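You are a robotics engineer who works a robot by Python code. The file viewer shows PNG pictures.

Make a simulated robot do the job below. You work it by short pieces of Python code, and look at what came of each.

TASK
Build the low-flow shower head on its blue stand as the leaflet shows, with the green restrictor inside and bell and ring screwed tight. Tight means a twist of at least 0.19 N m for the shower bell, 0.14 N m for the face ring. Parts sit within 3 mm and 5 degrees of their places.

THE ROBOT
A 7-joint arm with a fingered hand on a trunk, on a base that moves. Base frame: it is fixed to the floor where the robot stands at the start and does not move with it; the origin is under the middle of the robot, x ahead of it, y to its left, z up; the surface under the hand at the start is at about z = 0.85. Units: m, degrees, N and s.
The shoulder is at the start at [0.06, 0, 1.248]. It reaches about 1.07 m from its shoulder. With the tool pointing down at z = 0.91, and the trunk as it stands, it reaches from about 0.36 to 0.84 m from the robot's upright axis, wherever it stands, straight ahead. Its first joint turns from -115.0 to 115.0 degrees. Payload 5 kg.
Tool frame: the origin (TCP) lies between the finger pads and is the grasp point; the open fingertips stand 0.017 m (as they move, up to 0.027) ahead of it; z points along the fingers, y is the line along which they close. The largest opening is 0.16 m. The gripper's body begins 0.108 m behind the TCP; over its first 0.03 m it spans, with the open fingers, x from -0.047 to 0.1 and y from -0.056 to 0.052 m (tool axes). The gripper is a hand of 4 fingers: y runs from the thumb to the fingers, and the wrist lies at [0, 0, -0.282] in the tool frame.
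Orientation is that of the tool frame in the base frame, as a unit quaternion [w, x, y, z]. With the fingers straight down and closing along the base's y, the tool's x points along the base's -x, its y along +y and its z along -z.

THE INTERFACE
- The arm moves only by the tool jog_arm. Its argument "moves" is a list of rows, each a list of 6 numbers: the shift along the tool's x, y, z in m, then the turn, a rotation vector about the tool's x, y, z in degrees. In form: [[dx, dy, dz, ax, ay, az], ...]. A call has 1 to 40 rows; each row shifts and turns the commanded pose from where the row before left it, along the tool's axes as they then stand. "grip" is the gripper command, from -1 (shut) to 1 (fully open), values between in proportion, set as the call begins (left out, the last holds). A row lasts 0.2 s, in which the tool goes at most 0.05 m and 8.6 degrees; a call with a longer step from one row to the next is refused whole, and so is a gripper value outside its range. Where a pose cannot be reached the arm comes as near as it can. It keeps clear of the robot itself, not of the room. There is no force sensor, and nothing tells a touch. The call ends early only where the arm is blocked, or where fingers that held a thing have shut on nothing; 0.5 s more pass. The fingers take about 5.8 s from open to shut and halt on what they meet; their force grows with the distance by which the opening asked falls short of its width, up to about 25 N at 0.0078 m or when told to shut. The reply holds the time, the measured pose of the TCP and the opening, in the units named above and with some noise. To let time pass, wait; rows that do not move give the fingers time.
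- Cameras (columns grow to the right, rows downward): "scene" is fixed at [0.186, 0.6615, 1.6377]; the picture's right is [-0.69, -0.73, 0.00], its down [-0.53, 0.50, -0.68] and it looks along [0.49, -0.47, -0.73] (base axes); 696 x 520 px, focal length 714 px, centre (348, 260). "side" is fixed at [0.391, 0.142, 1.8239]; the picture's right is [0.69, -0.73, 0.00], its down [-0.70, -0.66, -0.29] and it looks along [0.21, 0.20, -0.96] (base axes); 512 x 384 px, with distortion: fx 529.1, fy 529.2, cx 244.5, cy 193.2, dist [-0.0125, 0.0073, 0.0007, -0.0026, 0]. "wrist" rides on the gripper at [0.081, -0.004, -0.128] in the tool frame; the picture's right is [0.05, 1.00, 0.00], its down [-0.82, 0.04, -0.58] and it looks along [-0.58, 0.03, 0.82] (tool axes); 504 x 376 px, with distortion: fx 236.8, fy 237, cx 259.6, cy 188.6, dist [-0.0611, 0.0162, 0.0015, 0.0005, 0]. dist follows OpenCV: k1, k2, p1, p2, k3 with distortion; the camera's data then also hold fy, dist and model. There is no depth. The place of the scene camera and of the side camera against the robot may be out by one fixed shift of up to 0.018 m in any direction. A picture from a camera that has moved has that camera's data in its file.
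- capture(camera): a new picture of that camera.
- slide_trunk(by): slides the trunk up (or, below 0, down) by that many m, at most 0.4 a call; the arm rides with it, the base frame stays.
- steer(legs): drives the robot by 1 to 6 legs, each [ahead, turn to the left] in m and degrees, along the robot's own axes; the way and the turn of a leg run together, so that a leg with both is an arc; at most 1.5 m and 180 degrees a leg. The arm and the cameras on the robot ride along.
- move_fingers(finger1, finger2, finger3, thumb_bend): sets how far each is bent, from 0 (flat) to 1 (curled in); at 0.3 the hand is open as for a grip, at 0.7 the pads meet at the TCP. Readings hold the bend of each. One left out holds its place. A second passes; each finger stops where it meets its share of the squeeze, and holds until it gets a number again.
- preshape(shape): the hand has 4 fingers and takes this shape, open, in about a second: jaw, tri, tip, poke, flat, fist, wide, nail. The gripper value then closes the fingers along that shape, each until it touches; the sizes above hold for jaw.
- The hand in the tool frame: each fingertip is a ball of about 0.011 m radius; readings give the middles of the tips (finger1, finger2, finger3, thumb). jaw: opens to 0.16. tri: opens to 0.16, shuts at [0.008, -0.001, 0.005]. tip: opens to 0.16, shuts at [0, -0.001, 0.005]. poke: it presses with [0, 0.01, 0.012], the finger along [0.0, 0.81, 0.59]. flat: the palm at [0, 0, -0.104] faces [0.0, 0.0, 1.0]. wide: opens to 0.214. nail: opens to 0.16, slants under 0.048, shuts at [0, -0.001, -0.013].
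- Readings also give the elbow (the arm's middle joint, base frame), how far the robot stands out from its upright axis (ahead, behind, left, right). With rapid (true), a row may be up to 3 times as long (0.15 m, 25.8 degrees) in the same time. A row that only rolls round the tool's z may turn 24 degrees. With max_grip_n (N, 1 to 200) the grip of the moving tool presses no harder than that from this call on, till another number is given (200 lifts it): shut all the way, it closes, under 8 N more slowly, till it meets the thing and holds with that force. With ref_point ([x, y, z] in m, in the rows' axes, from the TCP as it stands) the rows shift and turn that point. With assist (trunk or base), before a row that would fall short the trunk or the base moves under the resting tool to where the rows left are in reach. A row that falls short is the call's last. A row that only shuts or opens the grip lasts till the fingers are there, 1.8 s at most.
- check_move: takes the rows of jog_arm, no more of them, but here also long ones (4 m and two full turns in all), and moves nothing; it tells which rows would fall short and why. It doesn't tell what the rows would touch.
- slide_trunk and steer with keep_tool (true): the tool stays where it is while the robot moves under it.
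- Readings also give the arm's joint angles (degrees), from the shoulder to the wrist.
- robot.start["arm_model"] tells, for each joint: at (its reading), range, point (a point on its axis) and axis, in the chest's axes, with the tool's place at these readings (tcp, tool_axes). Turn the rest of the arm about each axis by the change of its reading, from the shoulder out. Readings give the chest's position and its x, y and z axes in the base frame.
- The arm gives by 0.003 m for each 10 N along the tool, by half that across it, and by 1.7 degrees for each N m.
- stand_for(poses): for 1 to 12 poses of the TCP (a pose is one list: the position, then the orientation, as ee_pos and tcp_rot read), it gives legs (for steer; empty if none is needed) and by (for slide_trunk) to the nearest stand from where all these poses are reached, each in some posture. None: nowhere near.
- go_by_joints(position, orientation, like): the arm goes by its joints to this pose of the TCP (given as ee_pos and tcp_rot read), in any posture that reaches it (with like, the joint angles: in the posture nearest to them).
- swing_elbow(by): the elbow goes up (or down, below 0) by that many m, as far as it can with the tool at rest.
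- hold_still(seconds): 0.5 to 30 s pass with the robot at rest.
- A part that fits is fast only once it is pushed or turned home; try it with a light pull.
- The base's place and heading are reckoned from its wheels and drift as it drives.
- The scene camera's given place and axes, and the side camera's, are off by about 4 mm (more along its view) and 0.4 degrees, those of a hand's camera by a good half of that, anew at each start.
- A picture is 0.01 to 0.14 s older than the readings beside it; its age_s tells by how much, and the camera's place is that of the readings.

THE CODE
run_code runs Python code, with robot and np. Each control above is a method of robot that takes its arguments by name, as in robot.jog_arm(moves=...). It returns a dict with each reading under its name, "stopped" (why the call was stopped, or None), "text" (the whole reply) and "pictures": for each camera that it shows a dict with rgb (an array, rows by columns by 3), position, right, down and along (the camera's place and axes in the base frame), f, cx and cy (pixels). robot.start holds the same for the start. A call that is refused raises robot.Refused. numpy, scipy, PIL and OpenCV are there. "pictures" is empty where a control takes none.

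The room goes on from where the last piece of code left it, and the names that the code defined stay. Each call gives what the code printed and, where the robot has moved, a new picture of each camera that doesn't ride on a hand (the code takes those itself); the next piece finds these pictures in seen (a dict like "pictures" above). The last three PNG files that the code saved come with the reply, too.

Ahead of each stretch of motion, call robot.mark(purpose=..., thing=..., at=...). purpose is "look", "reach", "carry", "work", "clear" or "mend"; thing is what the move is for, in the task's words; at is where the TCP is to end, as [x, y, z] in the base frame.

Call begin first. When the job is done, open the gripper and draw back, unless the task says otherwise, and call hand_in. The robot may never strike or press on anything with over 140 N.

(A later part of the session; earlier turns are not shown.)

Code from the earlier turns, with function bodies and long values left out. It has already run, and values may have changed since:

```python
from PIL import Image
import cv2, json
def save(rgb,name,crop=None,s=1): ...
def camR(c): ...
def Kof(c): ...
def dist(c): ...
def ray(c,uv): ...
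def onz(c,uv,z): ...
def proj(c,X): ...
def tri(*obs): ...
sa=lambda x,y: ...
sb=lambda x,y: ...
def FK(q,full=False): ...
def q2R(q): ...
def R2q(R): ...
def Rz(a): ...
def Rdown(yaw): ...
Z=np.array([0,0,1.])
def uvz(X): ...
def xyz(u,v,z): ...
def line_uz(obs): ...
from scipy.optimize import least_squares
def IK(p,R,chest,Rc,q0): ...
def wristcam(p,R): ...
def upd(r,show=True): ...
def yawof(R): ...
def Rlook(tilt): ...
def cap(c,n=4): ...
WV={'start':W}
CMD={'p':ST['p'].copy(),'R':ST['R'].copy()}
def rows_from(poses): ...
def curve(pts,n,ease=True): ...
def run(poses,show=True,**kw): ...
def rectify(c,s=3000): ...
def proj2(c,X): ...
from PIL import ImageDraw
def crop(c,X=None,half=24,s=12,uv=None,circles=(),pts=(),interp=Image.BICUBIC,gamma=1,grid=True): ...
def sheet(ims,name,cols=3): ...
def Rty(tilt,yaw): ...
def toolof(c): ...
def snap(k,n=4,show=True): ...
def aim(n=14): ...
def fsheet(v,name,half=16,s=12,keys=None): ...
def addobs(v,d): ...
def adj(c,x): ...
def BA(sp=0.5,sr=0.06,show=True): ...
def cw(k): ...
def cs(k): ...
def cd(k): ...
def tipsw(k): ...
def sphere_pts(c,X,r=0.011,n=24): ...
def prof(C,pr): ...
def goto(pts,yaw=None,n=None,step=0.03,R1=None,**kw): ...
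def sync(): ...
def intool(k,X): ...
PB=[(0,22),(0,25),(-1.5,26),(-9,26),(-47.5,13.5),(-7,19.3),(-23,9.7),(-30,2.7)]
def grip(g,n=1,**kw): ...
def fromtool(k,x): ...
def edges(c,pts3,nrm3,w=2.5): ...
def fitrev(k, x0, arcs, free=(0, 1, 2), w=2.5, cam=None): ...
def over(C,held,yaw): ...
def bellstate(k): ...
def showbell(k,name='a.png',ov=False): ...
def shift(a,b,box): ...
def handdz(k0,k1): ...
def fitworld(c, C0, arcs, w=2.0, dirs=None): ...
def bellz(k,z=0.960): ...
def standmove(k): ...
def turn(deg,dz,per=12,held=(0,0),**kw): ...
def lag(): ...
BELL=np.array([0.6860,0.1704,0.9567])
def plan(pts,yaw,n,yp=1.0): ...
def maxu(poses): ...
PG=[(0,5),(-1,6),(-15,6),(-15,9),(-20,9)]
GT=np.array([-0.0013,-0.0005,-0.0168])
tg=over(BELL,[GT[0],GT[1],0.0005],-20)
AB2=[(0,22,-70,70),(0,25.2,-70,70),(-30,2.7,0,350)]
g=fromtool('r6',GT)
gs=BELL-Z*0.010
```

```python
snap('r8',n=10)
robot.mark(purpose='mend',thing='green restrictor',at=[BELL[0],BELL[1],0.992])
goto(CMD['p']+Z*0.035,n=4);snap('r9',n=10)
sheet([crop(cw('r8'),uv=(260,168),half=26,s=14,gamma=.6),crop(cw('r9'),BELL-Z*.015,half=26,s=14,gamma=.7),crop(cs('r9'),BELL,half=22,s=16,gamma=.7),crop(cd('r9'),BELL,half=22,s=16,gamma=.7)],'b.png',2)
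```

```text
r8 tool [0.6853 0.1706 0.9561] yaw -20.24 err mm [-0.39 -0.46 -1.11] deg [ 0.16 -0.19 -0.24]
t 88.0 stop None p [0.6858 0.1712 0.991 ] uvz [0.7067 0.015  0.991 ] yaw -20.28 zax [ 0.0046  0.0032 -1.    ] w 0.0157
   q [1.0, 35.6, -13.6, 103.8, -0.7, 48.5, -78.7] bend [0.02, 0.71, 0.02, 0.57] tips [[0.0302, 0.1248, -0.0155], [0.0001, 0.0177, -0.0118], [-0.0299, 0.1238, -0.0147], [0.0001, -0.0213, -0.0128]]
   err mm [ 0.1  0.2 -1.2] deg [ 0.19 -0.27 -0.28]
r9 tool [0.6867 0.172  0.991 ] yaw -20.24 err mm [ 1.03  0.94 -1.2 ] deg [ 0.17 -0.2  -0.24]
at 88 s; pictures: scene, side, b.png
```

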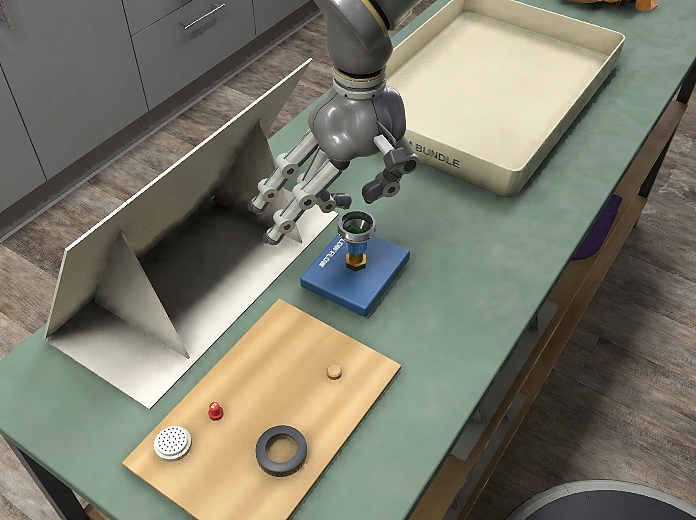

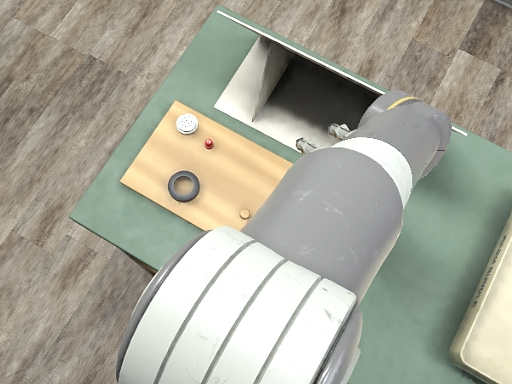

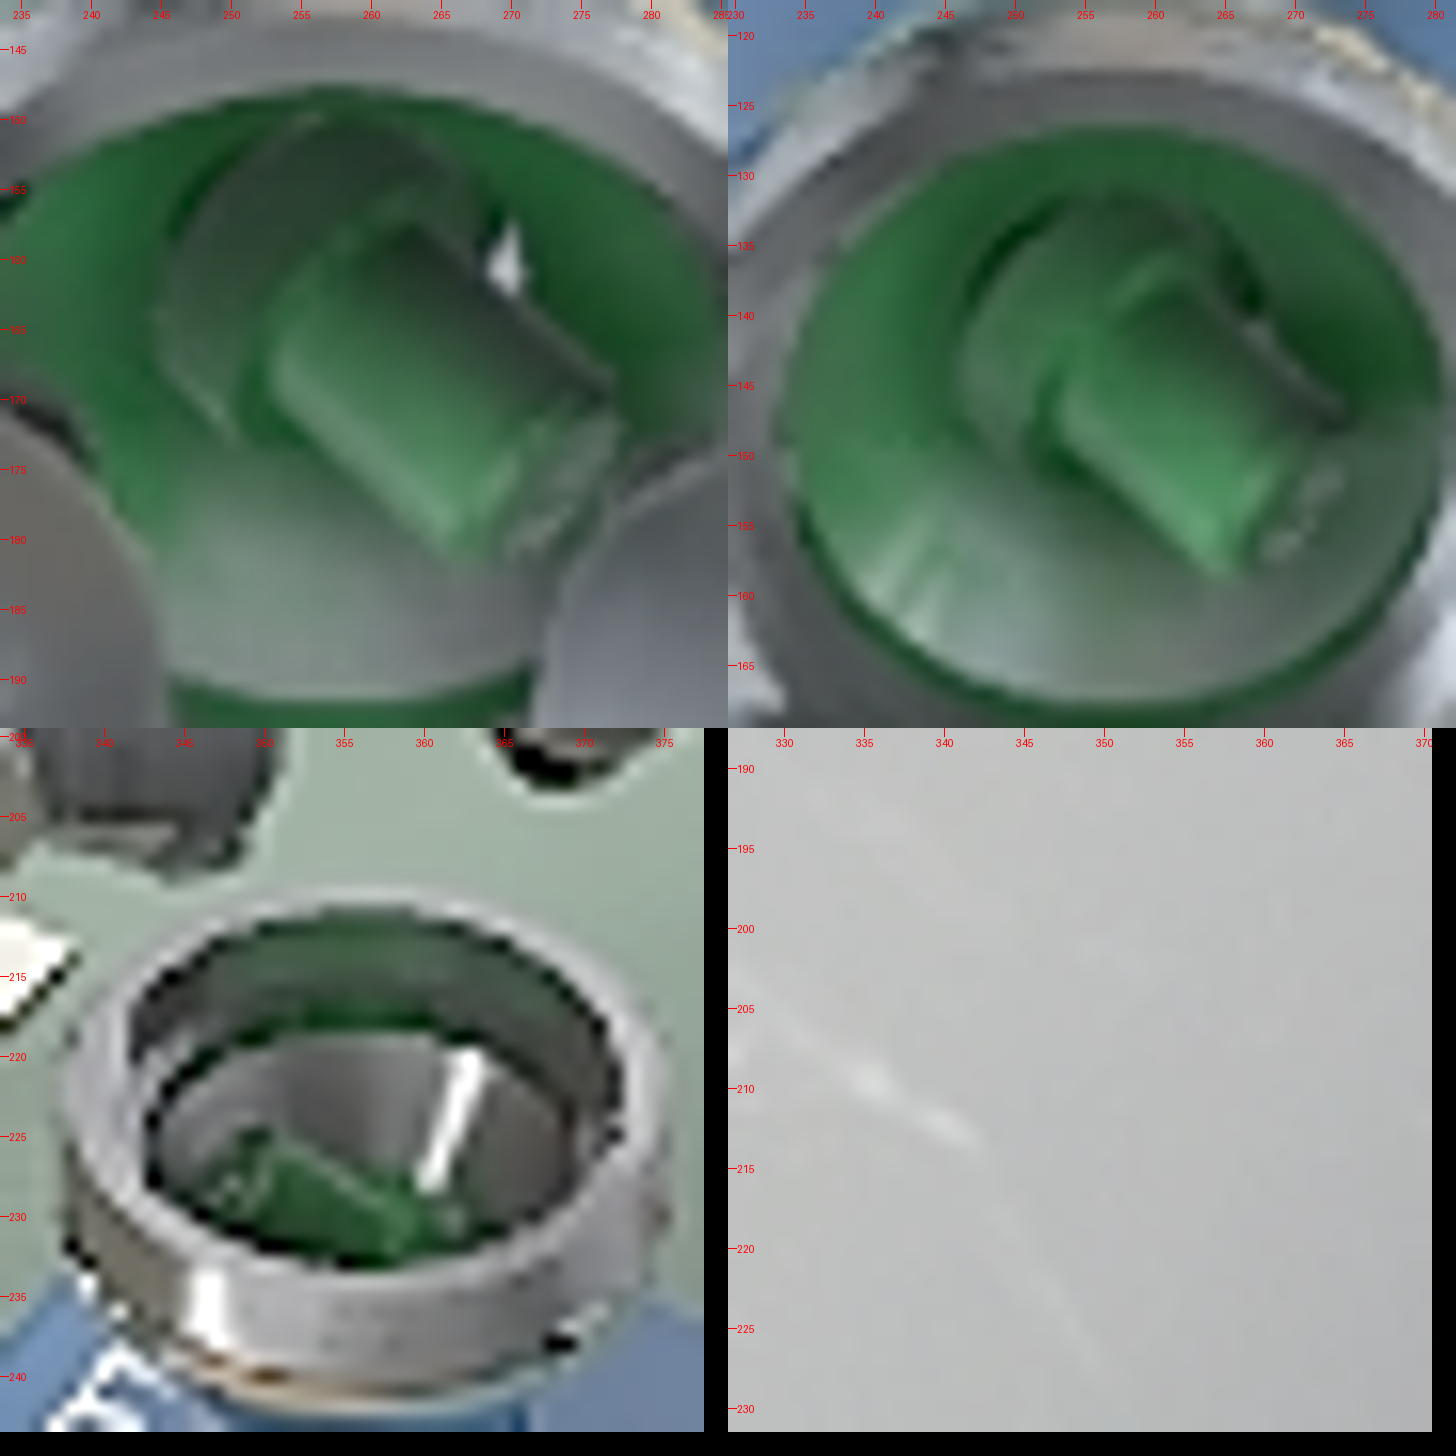

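```python
def recentre(k,arcs=None):
    # camera shifted so that the bell's rim fits BELL
    x=fitrev(k,intool(k,BELL),arcs or [(0,22,-80,80),(0,25.2,-80,80),(0,25.2,160,200)],free=(0,1))[0]
    c=dict(cw(k));c['position']=c['position']+BELL-fromtool(k,x[:3]*1e-3);return c
c8,c9=recentre('r8'),recentre('r9')
def tcirc(C,ax,h,r,n=36):
    a=np.cross(ax,[.3,.9,.1]);a/=np.linalg.norm(a);b=np.cross(ax,a);t=np.linspace(0,2*np.pi,n,endpoint=False)
    return C+ax*h*1e-3+r*1e-3*(np.outer(np.cos(t),a)+np.outer(np.sin(t),b))
def axof(t,az): t,az=np.radians([t,az]);return np.array([np.sin(t)*np.cos(az),np.sin(t)*np.sin(az),np.cos(t)])
p8=lambda x,y:(234+x/14-.5,142+y/14-.5);p9=lambda x,y:(230+(x-728)/14-.5,118+y/14-.5);p_s=lambda x,y:(334+x/16-.5,200+(y-728)/16-.5)
tops=[(c8,p8(560,483)),(c9,p9(1300,508)),(cs('r9'),p_s(232,1182))]
sil=[(c8,p8(300,440)),(c8,p8(430,545)),(c8,p8(470,262)),(c8,p8(600,370)),(c9,p9(1085,460)),(c9,p9(1205,565)),(c9,p9(1235,310)),(c9,p9(1335,405)),(cs('r9'),p_s(295,1143)),(cs('r9'),p_s(375,1187))]
fl=[(c8,p8(160,300)),(c8,p8(200,215)),(c8,p8(270,145)),(c9,p9(965,340)),(c9,p9(1005,265)),(c9,p9(1065,212))]
def f(x):
    T=BELL+x[:3]*1e-3;ax=axof(x[3],x[4]);r=[]
    for c,uv in tops: r+=list(proj2(c,T)[0]-uv)
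    for c,uv in sil:
        o,d=ray(c,uv);n=np.cross(d,ax);r.append(abs((T-o)@n)/np.linalg.norm(n)*1e3-5.9)
    for c,uv in fl:
        o,d=ray(c,uv);r.append(np.linalg.norm(np.cross(tcirc(T,ax,-20,8.6,720)-o,d),axis=1).min()*1e3)
    return np.array(r)
s=least_squares(f,[9,9,-14,48,45]);print(s.x,s.fun.round(2))
TOP=BELL+s.x[:3]*1e-3;AXG=axof(*s.x[3:]);print('bottom centre',(TOP-AXG*.02-BELL)*1e3)
def dots(im,c,X,uv,half,s,col):
    d=ImageDraw.Draw(im);x0,y0=int(round(uv[0]))-half,int(round(uv[1]))-half
    for q in (proj2(c,X)-[x0,y0]+.5)*s: d.ellipse([q[0]-1.5,q[1]-1.5,q[0]+1.5,q[1]+1.5],fill=col)
def showg(c,T,ax,half=26,s=11):
    uv=proj2(c,BELL-Z*.012)[0];im=crop(c,uv=uv,half=half,s=s,gamma=.65)
    for h,r,col in [(0,5,'magenta'),(-1,6,'cyan'),(-15,6,'yellow'),(-15,8.9,'orange'),(-20,8.6,'red')]: dots(im,c,tcirc(T,ax,h,r),uv,half,s,col)
    return im
sheet([showg(c8,TOP,AXG),showg(c9,TOP,AXG),showg(cs('r9'),TOP,AXG,22,13)],'a.png')
```

```text
[  7.8939   8.7375 -11.023   50.3866  48.6962] [-0.15  0.44 -0.28 -0.43 -0.33 -0.04  0.57  0.3   0.01 -0.06 -0.08  0.25  0.66 -0.14 -0.18 -0.    0.09  0.38  0.3   0.25  0.12  0.28]
bottom centre [ -2.2756  -2.8368 -23.7751]
at 88 s; pictures: a.png
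```

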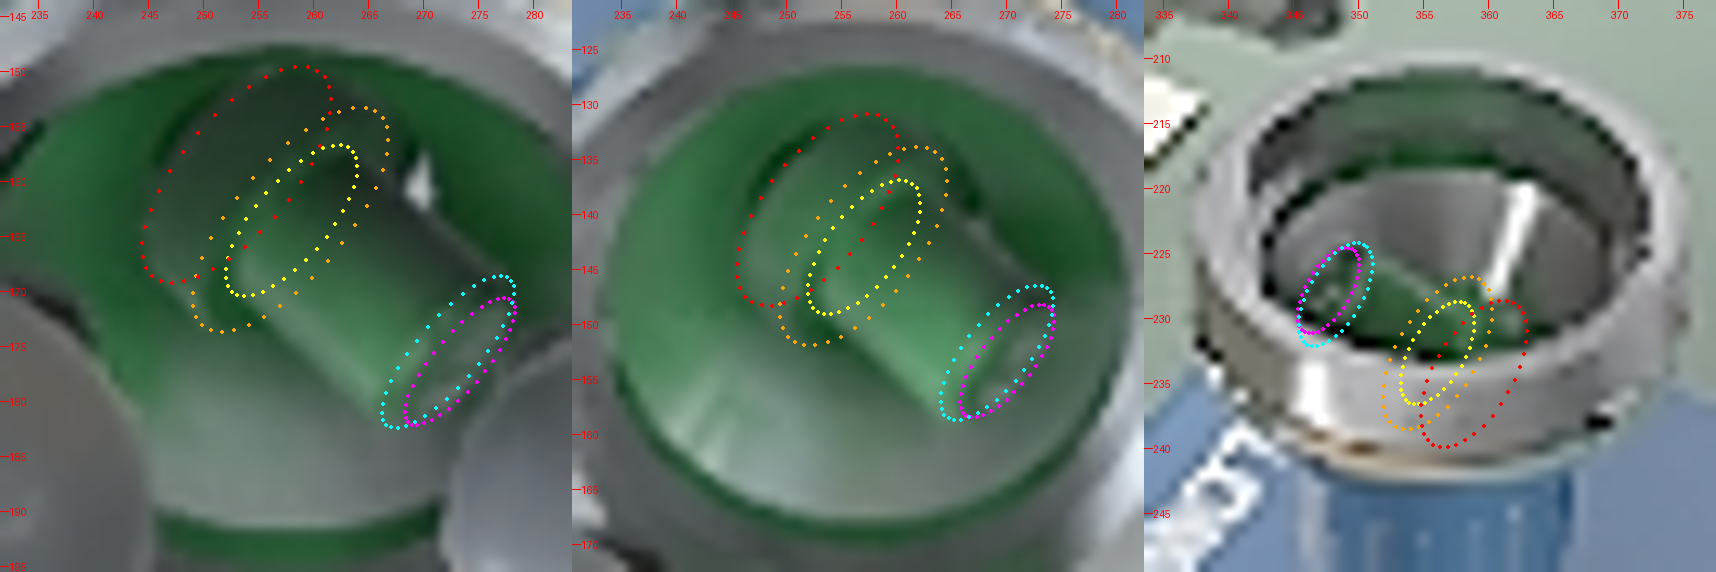

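```python
SD=axof(90,48.5);YM=-41.5
FT=np.array([0,0.038,0.006])
def ftip(s,z,lat=0): return over(BELL+SD*s*1e-3+Z*z*1e-3+np.cross(Z,SD)*lat*1e-3,FT,YM)
robot.mark(purpose='mend',thing='green restrictor',at=ftip(0,3.5).tolist())
goto(ftip(11,18),yaw=YM,n=8,grip=-0.3);snap('m0')
def showm(k,name='a.png',ov=True):
    ft=tipsw(k)[1];d=(ft-BELL)*1e3;print('tip s,lat,z',round(d@SD,1),round(d@np.cross(Z,SD),1),round(d[2],1))
    sheet([crop(cw(k),BELL+SD*.005,half=46,s=9,gamma=.7,pts=sphere_pts(cw(k),ft,.0103) if ov else (),circles=prof(BELL,PB[:1]) if ov else ()),crop(cs(k),BELL+Z*.008+SD*.005,half=26,s=16,gamma=.7,pts=sphere_pts(cs(k),ft,.0103) if ov else ())],name)
showm('m0')
```

```text
t 90.0 stop None p [0.668  0.1501 0.9797] uvz [ 0.6847 -0.0016  0.9797] yaw -41.47 zax [ 0.0045  0.0005 -1.    ] w 0.0558
   q [-2.5, 35.4, -19.7, 108.2, 6.1, 45.7, -63.4] bend [0.02, 0.58, 0.02, 0.42] tips [[0.0302, 0.1248, -0.0155], [-0.0005, 0.0387, -0.0059], [-0.0299, 0.1238, -0.0147], [0.0006, -0.0408, -0.0079]]
   err mm [-0.1 -0.1 -1. ] deg [ 0.03 -0.25  0.03]
m0 tool [0.6683 0.1507 0.9809] yaw -41.52 err mm [0.23 0.5  0.22] deg [ 0.11 -0.11 -0.02]
tip s,lat,z 12.2 -0.4 30.2
at 90 s; pictures: scene, side, a.png
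```

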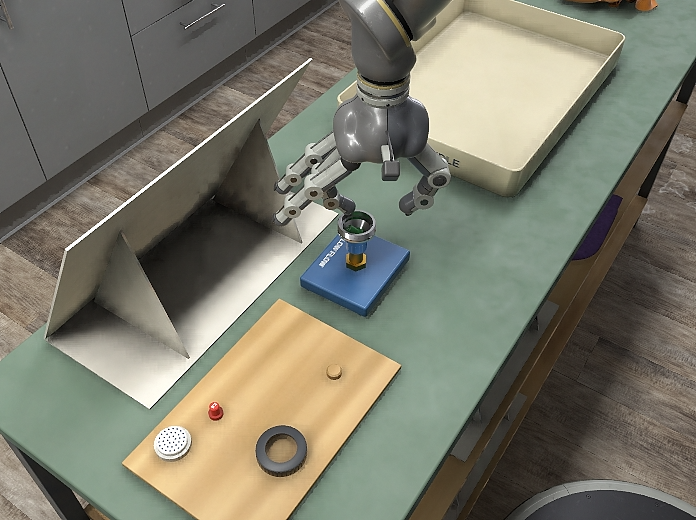

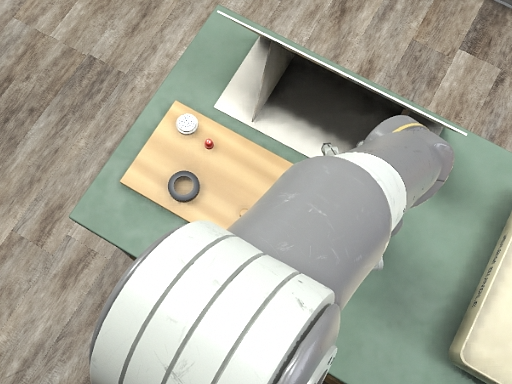

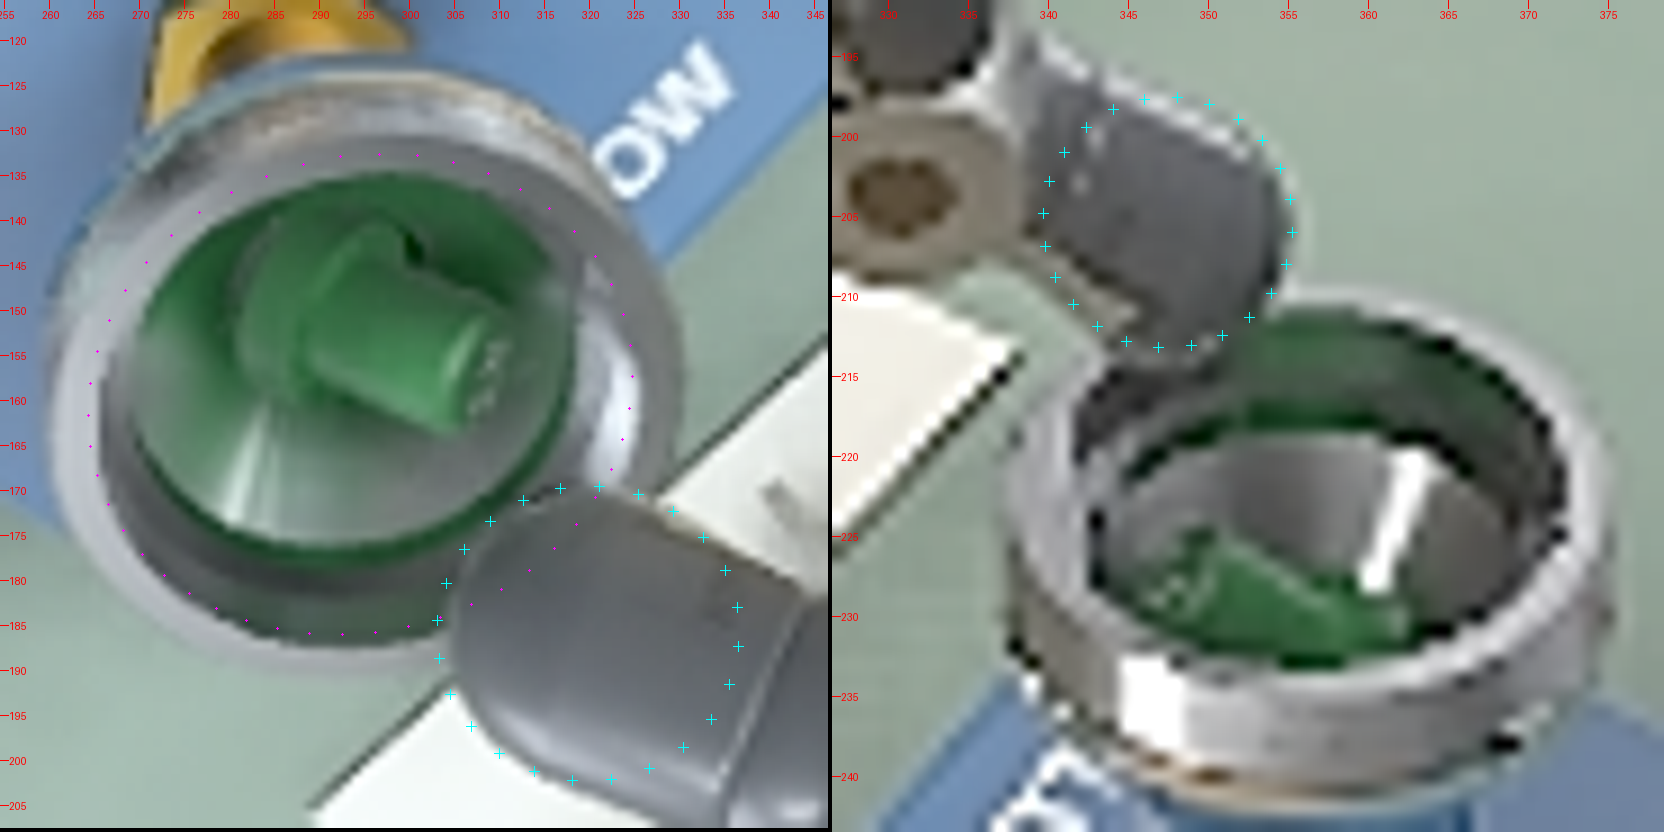

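```python
FT=np.array([0,0.0625,0.0057])
goto(ftip(11,12),n=10,grip=0.3);snap('m1');showm('m1')
```

```text
t 92.5 stop None p [0.6521 0.1304 0.9727] uvz [ 0.6648 -0.0173  0.9727] yaw -41.47 zax [ 0.0045  0.0005 -1.    ] w 0.1
   q [-0.8, 34.2, -19.3, 112.0, 7.1, 42.6, -64.9] bend [0.02, 0.44, 0.02, 0.45] tips [[0.0302, 0.1248, -0.0155], [-0.0004, 0.0617, 0.0065], [-0.0299, 0.1238, -0.0147], [-0.0004, -0.0644, 0.0042]]
   err mm [ 0.2 -1.4 -1.7] deg [ 0.03 -0.25  0.03]
m1 tool [0.6523 0.131  0.9728] yaw -41.44 err mm [ 0.45 -0.79 -1.64] deg [-0.03 -0.12  0.06]
tip s,lat,z 9.9 -1.2 9.6
at 92 s; pictures: scene, side, a.png
```

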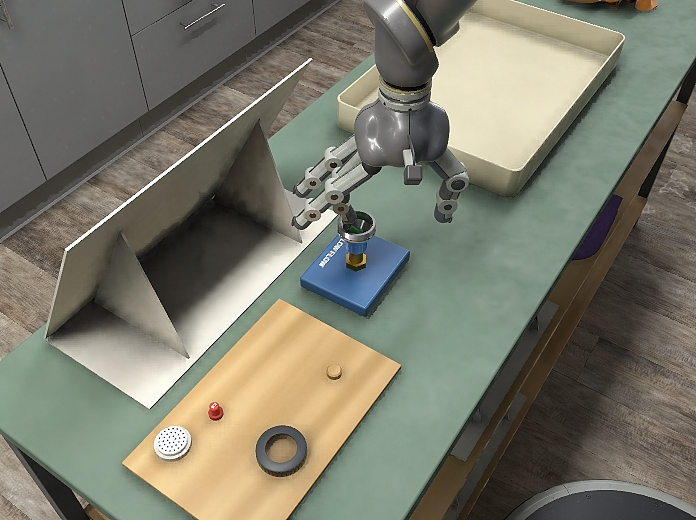

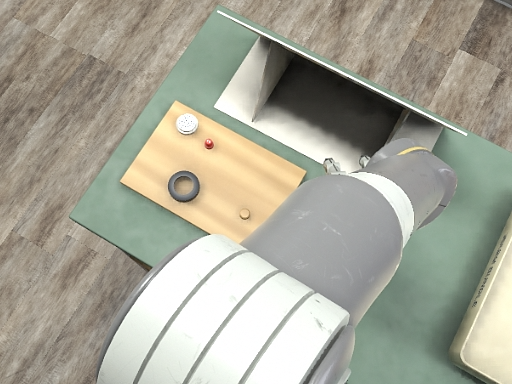

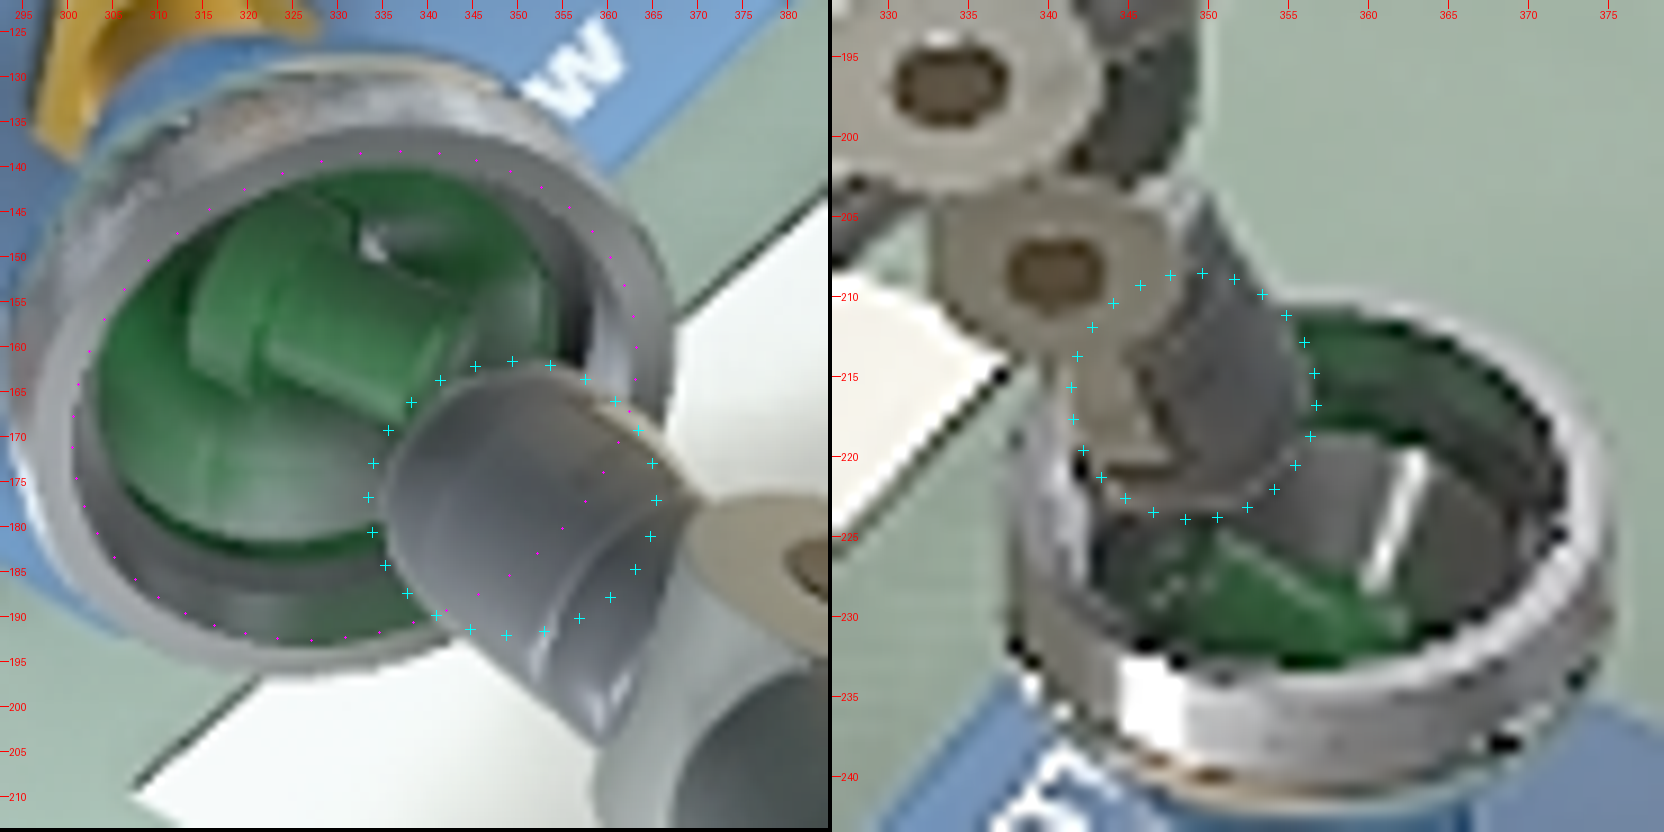

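```python
goto(ftip(11.8,3.2,0.5),n=3);snap('m2');showm('m2','a.png',False)
goto(ftip(6.8,3.2,0.5),n=4);snap('m3');showm('m3','b.png',False)
```

```text
t 93.5 stop None p [0.6527 0.1304 0.9653] uvz [ 0.6654 -0.0174  0.9653] yaw -41.47 zax [ 0.0045  0.0005 -1.    ] w 0.1
   q [-0.6, 35.1, -18.9, 111.8, 7.8, 41.6, -64.8] bend [0.02, 0.44, 0.02, 0.45] tips [[0.0302, 0.1248, -0.0155], [-0.0004, 0.0617, 0.0065], [-0.0299, 0.1238, -0.0147], [-0.0004, -0.0644, 0.0042]]
   err mm [ 0.7 -2.4 -0.3] deg [ 0.03 -0.25  0.03]
m2 tool [0.6519 0.1324 0.9658] yaw -41.44 err mm [-0.1  -0.37  0.22] deg [ 0.13 -0.21  0.06]
tip s,lat,z 10.7 -0.0 2.9
t 94.6 stop None p [0.6479 0.1285 0.9648] uvz [ 0.6603 -0.0182  0.9648] yaw -41.47 zax [ 0.0045  0.0005 -1.    ] w 0.1007
   q [-0.3, 34.7, -18.8, 112.7, 8.0, 41.0, -65.0] bend [0.02, 0.44, 0.02, 0.45] tips [[0.0302, 0.1248, -0.0155], [-0.0004, 0.0617, 0.0065], [-0.0299, 0.1238, -0.0147], [-0.0004, -0.0644, 0.0042]]
   err mm [-0.8 -0.5 -0.8] deg [ 0.03 -0.25  0.03]
m3 tool [0.6477 0.1306 0.966 ] yaw -41.44 err mm [-1.    1.56  0.37] deg [ 0.12 -0.16  0.06]
tip s,lat,z 6.5 1.9 3.0
at 95 s; pictures: scene, side, a.png, b.png
```

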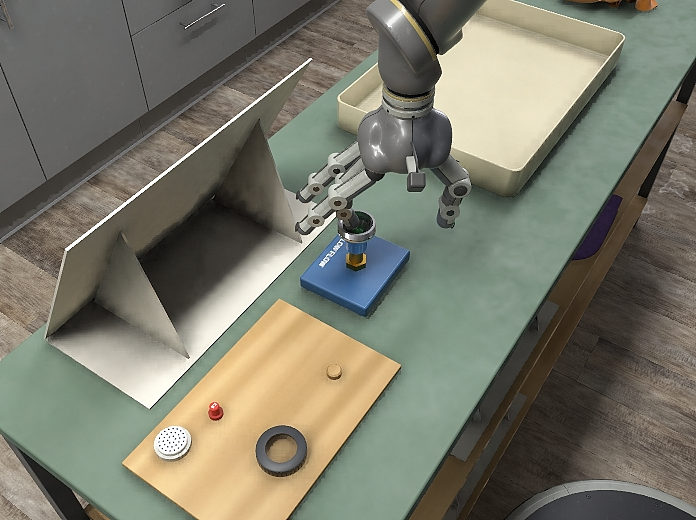

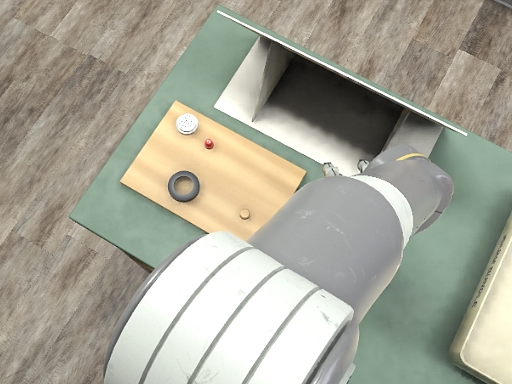

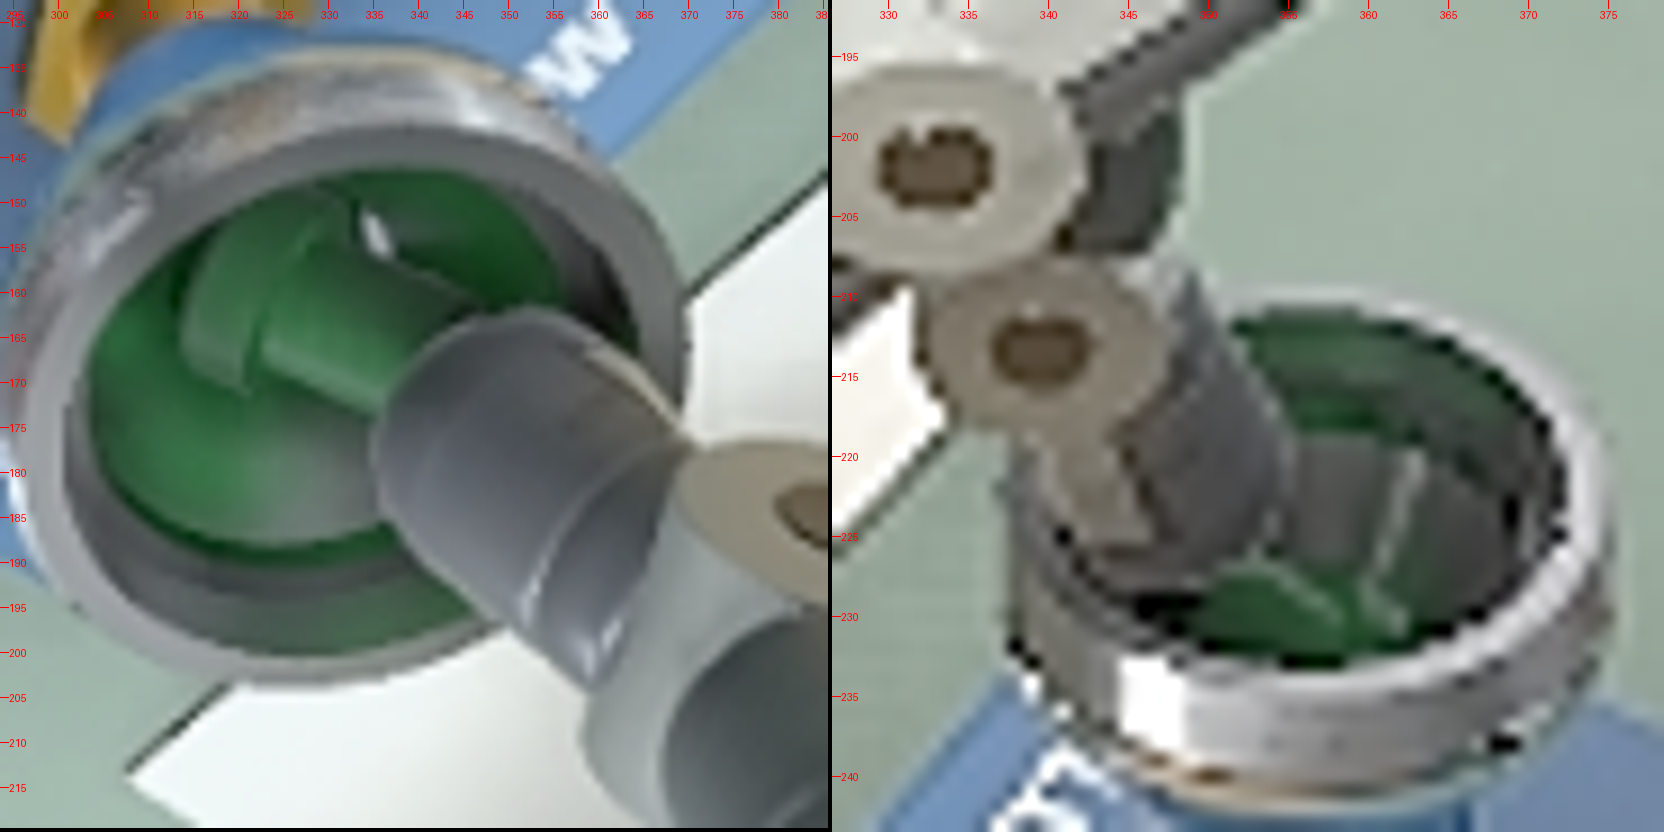

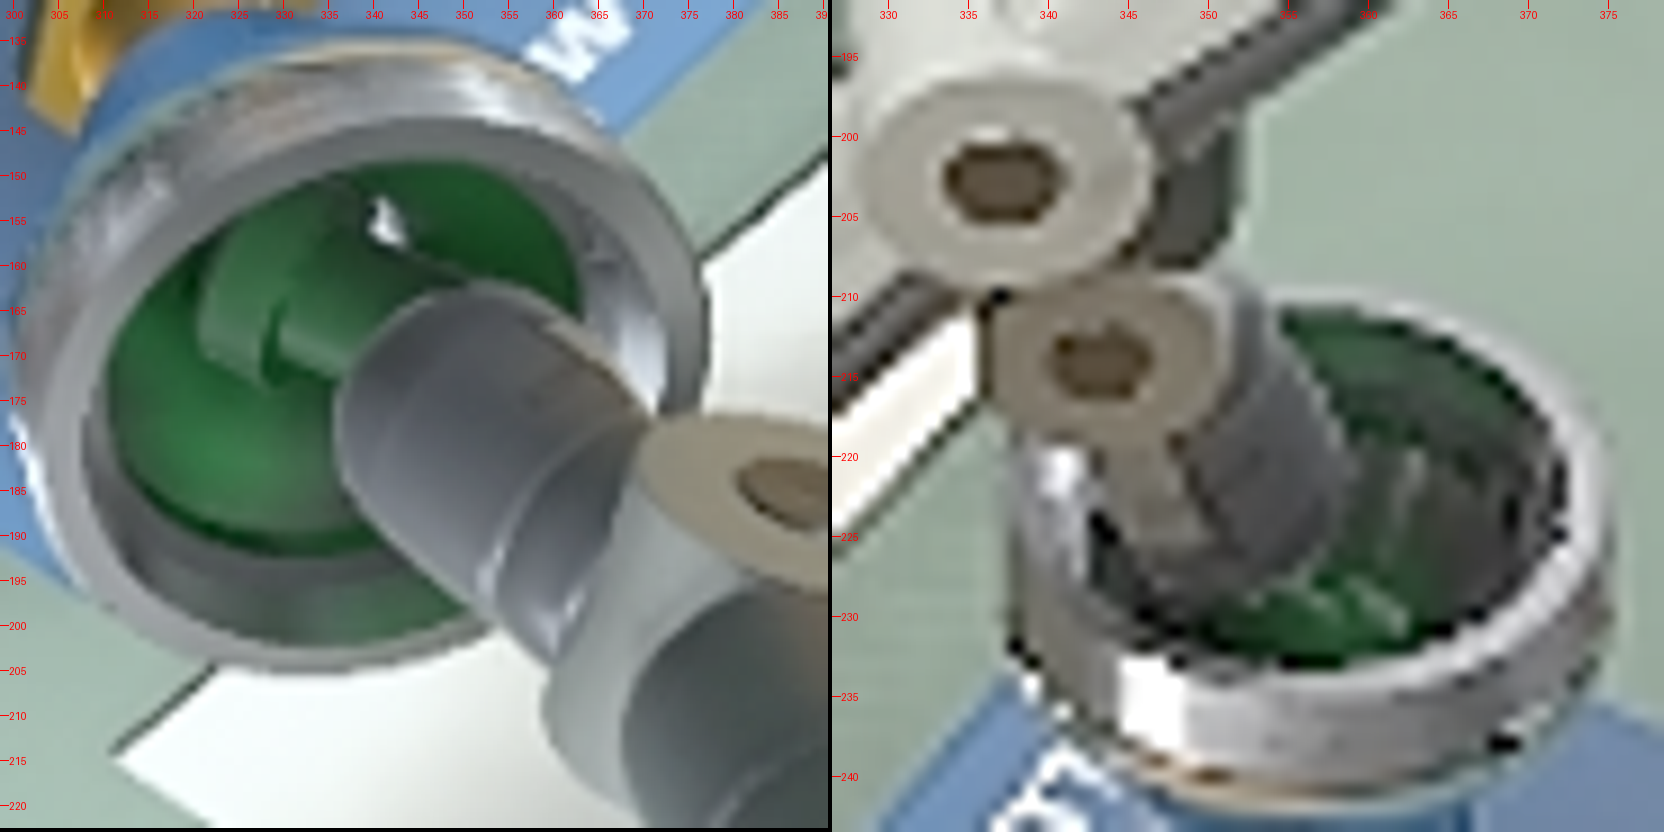

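```python
goto([ftip(6.0,2.2,0.2),ftip(2.8,2.2,0)],n=4);snap('m4');showm('m4','b.png',False)
```

```text
t 95.9 stop None p [0.647  0.1256 0.9631] uvz [ 0.6587 -0.0209  0.9631] yaw -41.47 zax [ 0.0059  0.0042 -1.    ] w 0.1063
   q [0.3, 34.5, -18.5, 113.2, 8.4, 40.4, -65.4] bend [0.02, 0.43, 0.02, 0.44] tips [[0.0302, 0.1248, -0.0155], [0.0002, 0.0653, 0.0069], [-0.0299, 0.1238, -0.0147], [-0.0004, -0.0644, 0.0042]]
   err mm [ 0.6 -0.1 -1.5] deg [ 0.24 -0.34  0.03]
m4 tool [0.6474 0.126  0.9652] yaw -41.46 err mm [0.91 0.31 0.59] deg [ 0.36 -0.27  0.04]
tip s,lat,z 6.5 -0.2 2.1
at 96 s; pictures: scene, side, b.png
```

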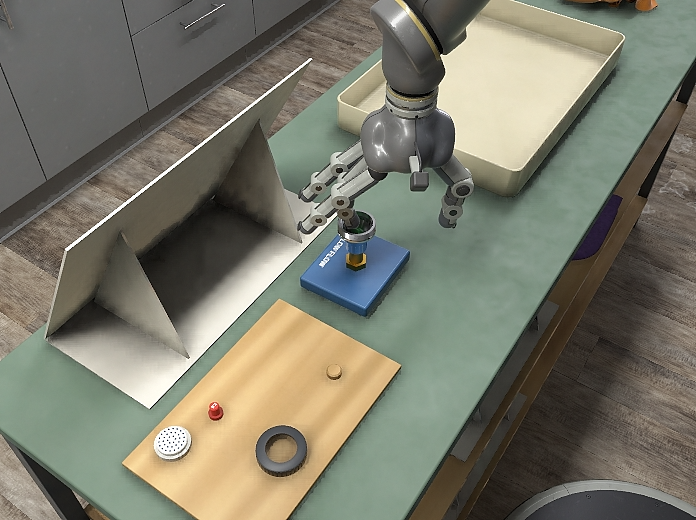

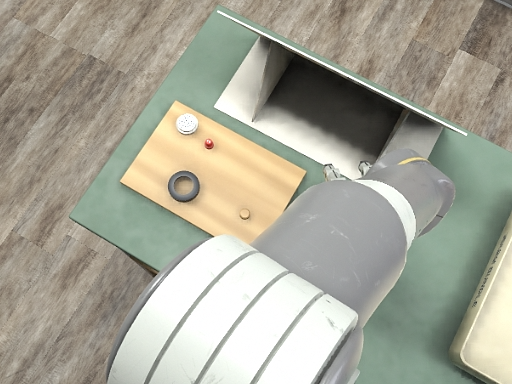

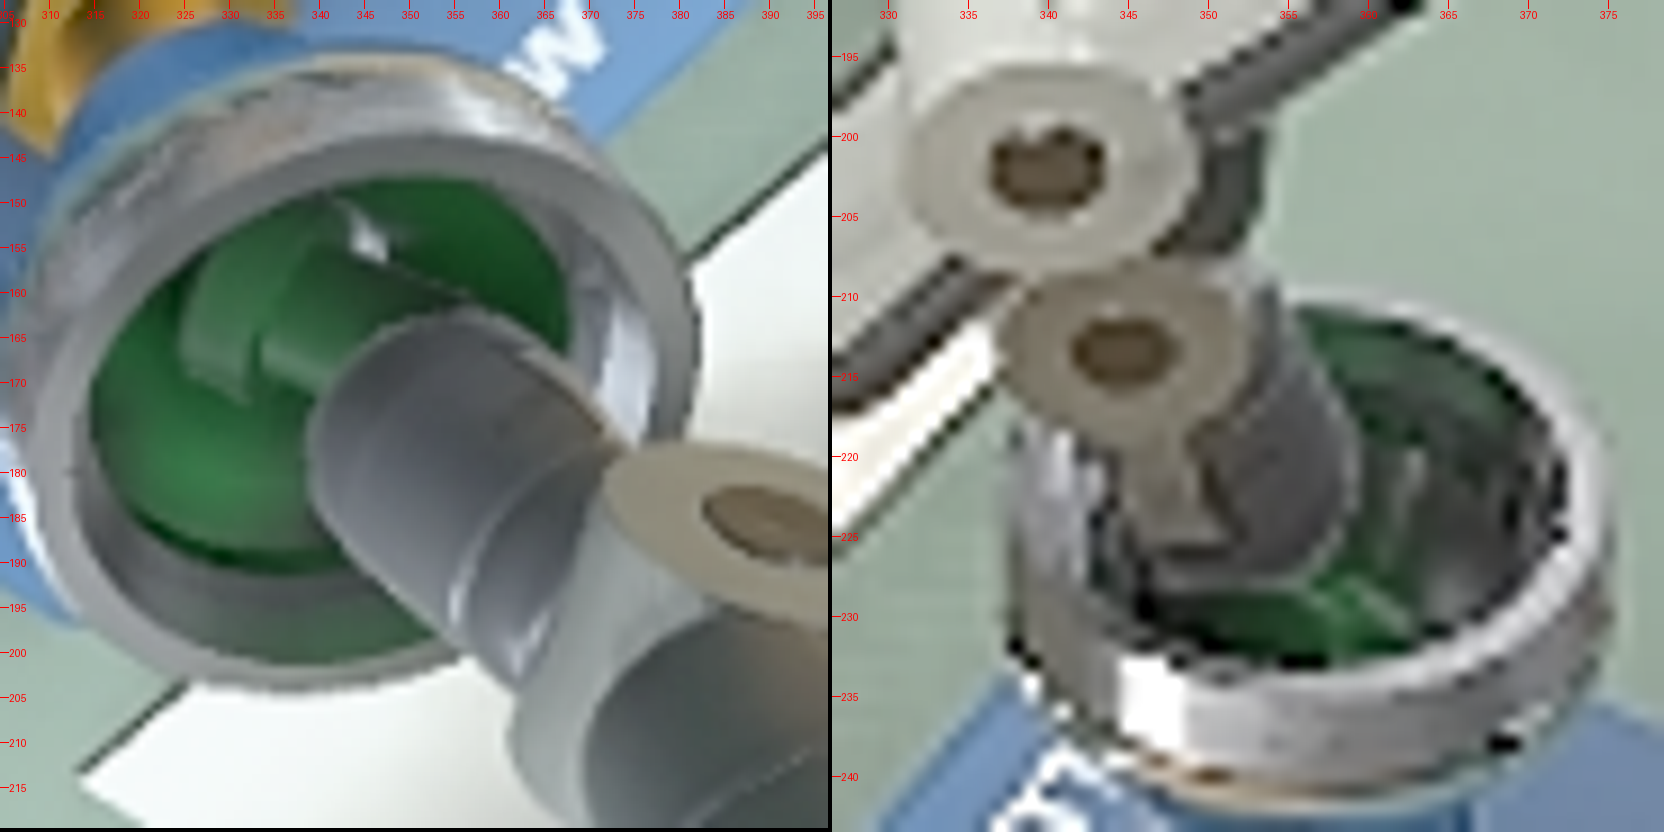

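```python
AM_=[(0,25.2,-150,40),(0,22,-170,40),(0,25.2,170,210)]
def recentre3(k,arcs=AM_,free=(0,1,2)):
    x,m,n=fitrev(k,intool(k,BELL),arcs,free=free)
    c=dict(cw(k));d=BELL-fromtool(k,x[:3]*1e-3);c['position']=c['position']+d;return c,d,m
def ortho(c,z=-15,half=24,s=11,gamma=.6):
    g=np.arange(-half,half,1/s);a,b=np.meshgrid(g,g)
    X=BELL+(a[...,None]*SD-b[...,None]*np.cross(Z,SD)+Z*z)*1e-3
    uv=proj2(c,X.reshape(-1,3)).reshape(len(g),len(g),2).astype('float32')
    im=Image.fromarray(cv2.remap((255*(c['rgb']/255.)**gamma).astype('uint8'),uv[...,0],uv[...,1],cv2.INTER_CUBIC));d=ImageDraw.Draw(im)
    for i in range(-20,21,5):
        for j in range(-20,21,5): d.ellipse([(i+half)*s-1,(j+half)*s-1,(i+half)*s+1,(j+half)*s+1],fill='red' if i or j else 'yellow')
    return im
ims=[]
for k in ['m1','m2','m3','m4']:
    c,d,m=recentre3(k);t=(tipsw(k)[1]+d-BELL)*1e3;T=(fromtool(k,[0,0,0])+d-BELL)*1e3
    print(k,(d*1e3).round(1),m,'tip',round(t@SD,1),round(t@np.cross(Z,SD),1),round(t[2],1),'tcp',round(T@SD,1),round(T[2],1));ims.append(ortho(c,s=13))
sheet(ims,'a.png',2)
print(handdz('m1','m2'),handdz('m2','m3'),handdz('m3','m4'))
for a,b in [('m1','m2'),('m1','m3'),('m1','m4')]: print(shift(WV[a],WV[b],(366,174,400,200)))
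```

```text
m1 [-1.1  0.8  0.4] 0.12 tip 9.8 0.2 10.0 tcp -51.9 16.5
m2 [-0.5  0.7 -0.7] 0.11 tip 10.8 0.8 2.2 tcp -50.9 8.4
m3 [-0.5 -0.8 -1.3] 0.11 tip 5.6 1.8 1.7 tcp -56.1 8.0
m4 [-1.4  0.7 -0.8] 0.12 tip 6.1 1.3 1.3 tcp -59.3 7.7
(-8.97, -1.63, 0.976) (-0.98, 4.65, 0.988) (0.43, 3.46, 0.986)
(array([0.0071, 0.1053]), 0.9909281399025709)
(array([0.516 , 0.2982]), 0.8913794363554045)
(array([2.7085, 0.3831]), 0.8915603333457798)
at 96 s; pictures: a.png
```

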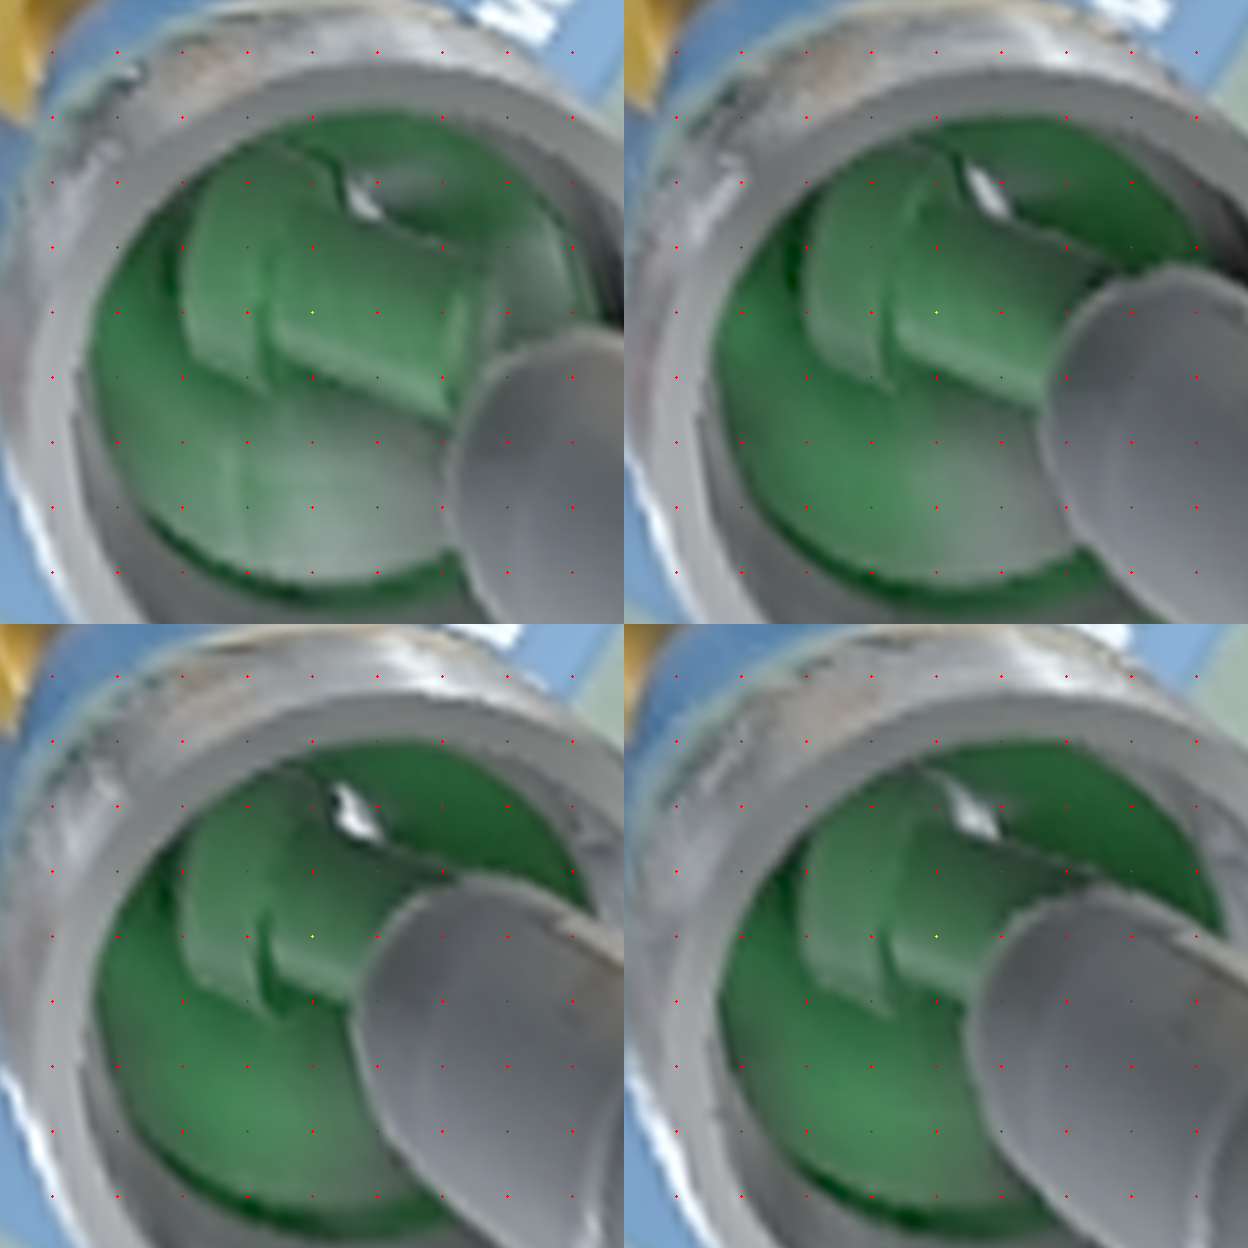

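```python
def rep(k,name='a.png'):
    c,d,m=recentre3(k);t=(tipsw(k)[1]+d-BELL)*1e3;T=(fromtool(k,[0,0,0])+d-BELL)*1e3
    print(k,(d*1e3).round(1),m,'tip',round(t@SD,1),round(t@np.cross(Z,SD),1),round(t[2],1),'tcp',round(T@SD,1),round(T[2],1))
    sheet([ortho(c,s=15),crop(cs(k),BELL+Z*.004,half=24,s=15,gamma=.7)],name)
goto(ftip(-1.5,2.9,-0.5),n=4);snap('m5');rep('m5')
```

```text
t 97.2 stop None p [0.6451 0.1233 0.9644] uvz [ 0.6564 -0.0227  0.9644] yaw -41.33 zax [ 0.0091  0.0072 -0.9999] w 0.1058
   q [0.8, 33.9, -18.3, 113.8, 8.5, 40.0, -66.1] bend [0.02, 0.43, 0.02, 0.44] tips [[0.0302, 0.1248, -0.0155], [0.0002, 0.0653, 0.0069], [-0.0299, 0.1238, -0.0147], [-0.0004, -0.0644, 0.0042]]
   err mm [ 1.1  1.2 -0.9] deg [ 0.41 -0.52  0.17]
m5 tool [0.6447 0.1233 0.9658] yaw -41.23 err mm [0.73 1.19 0.47] deg [ 0.53 -0.56  0.27]
m5 [-0.6  0.5  0.1] 0.1 tip 2.8 1.0 3.1 tcp -62.6 9.1
at 97 s; pictures: scene, side, a.png
```

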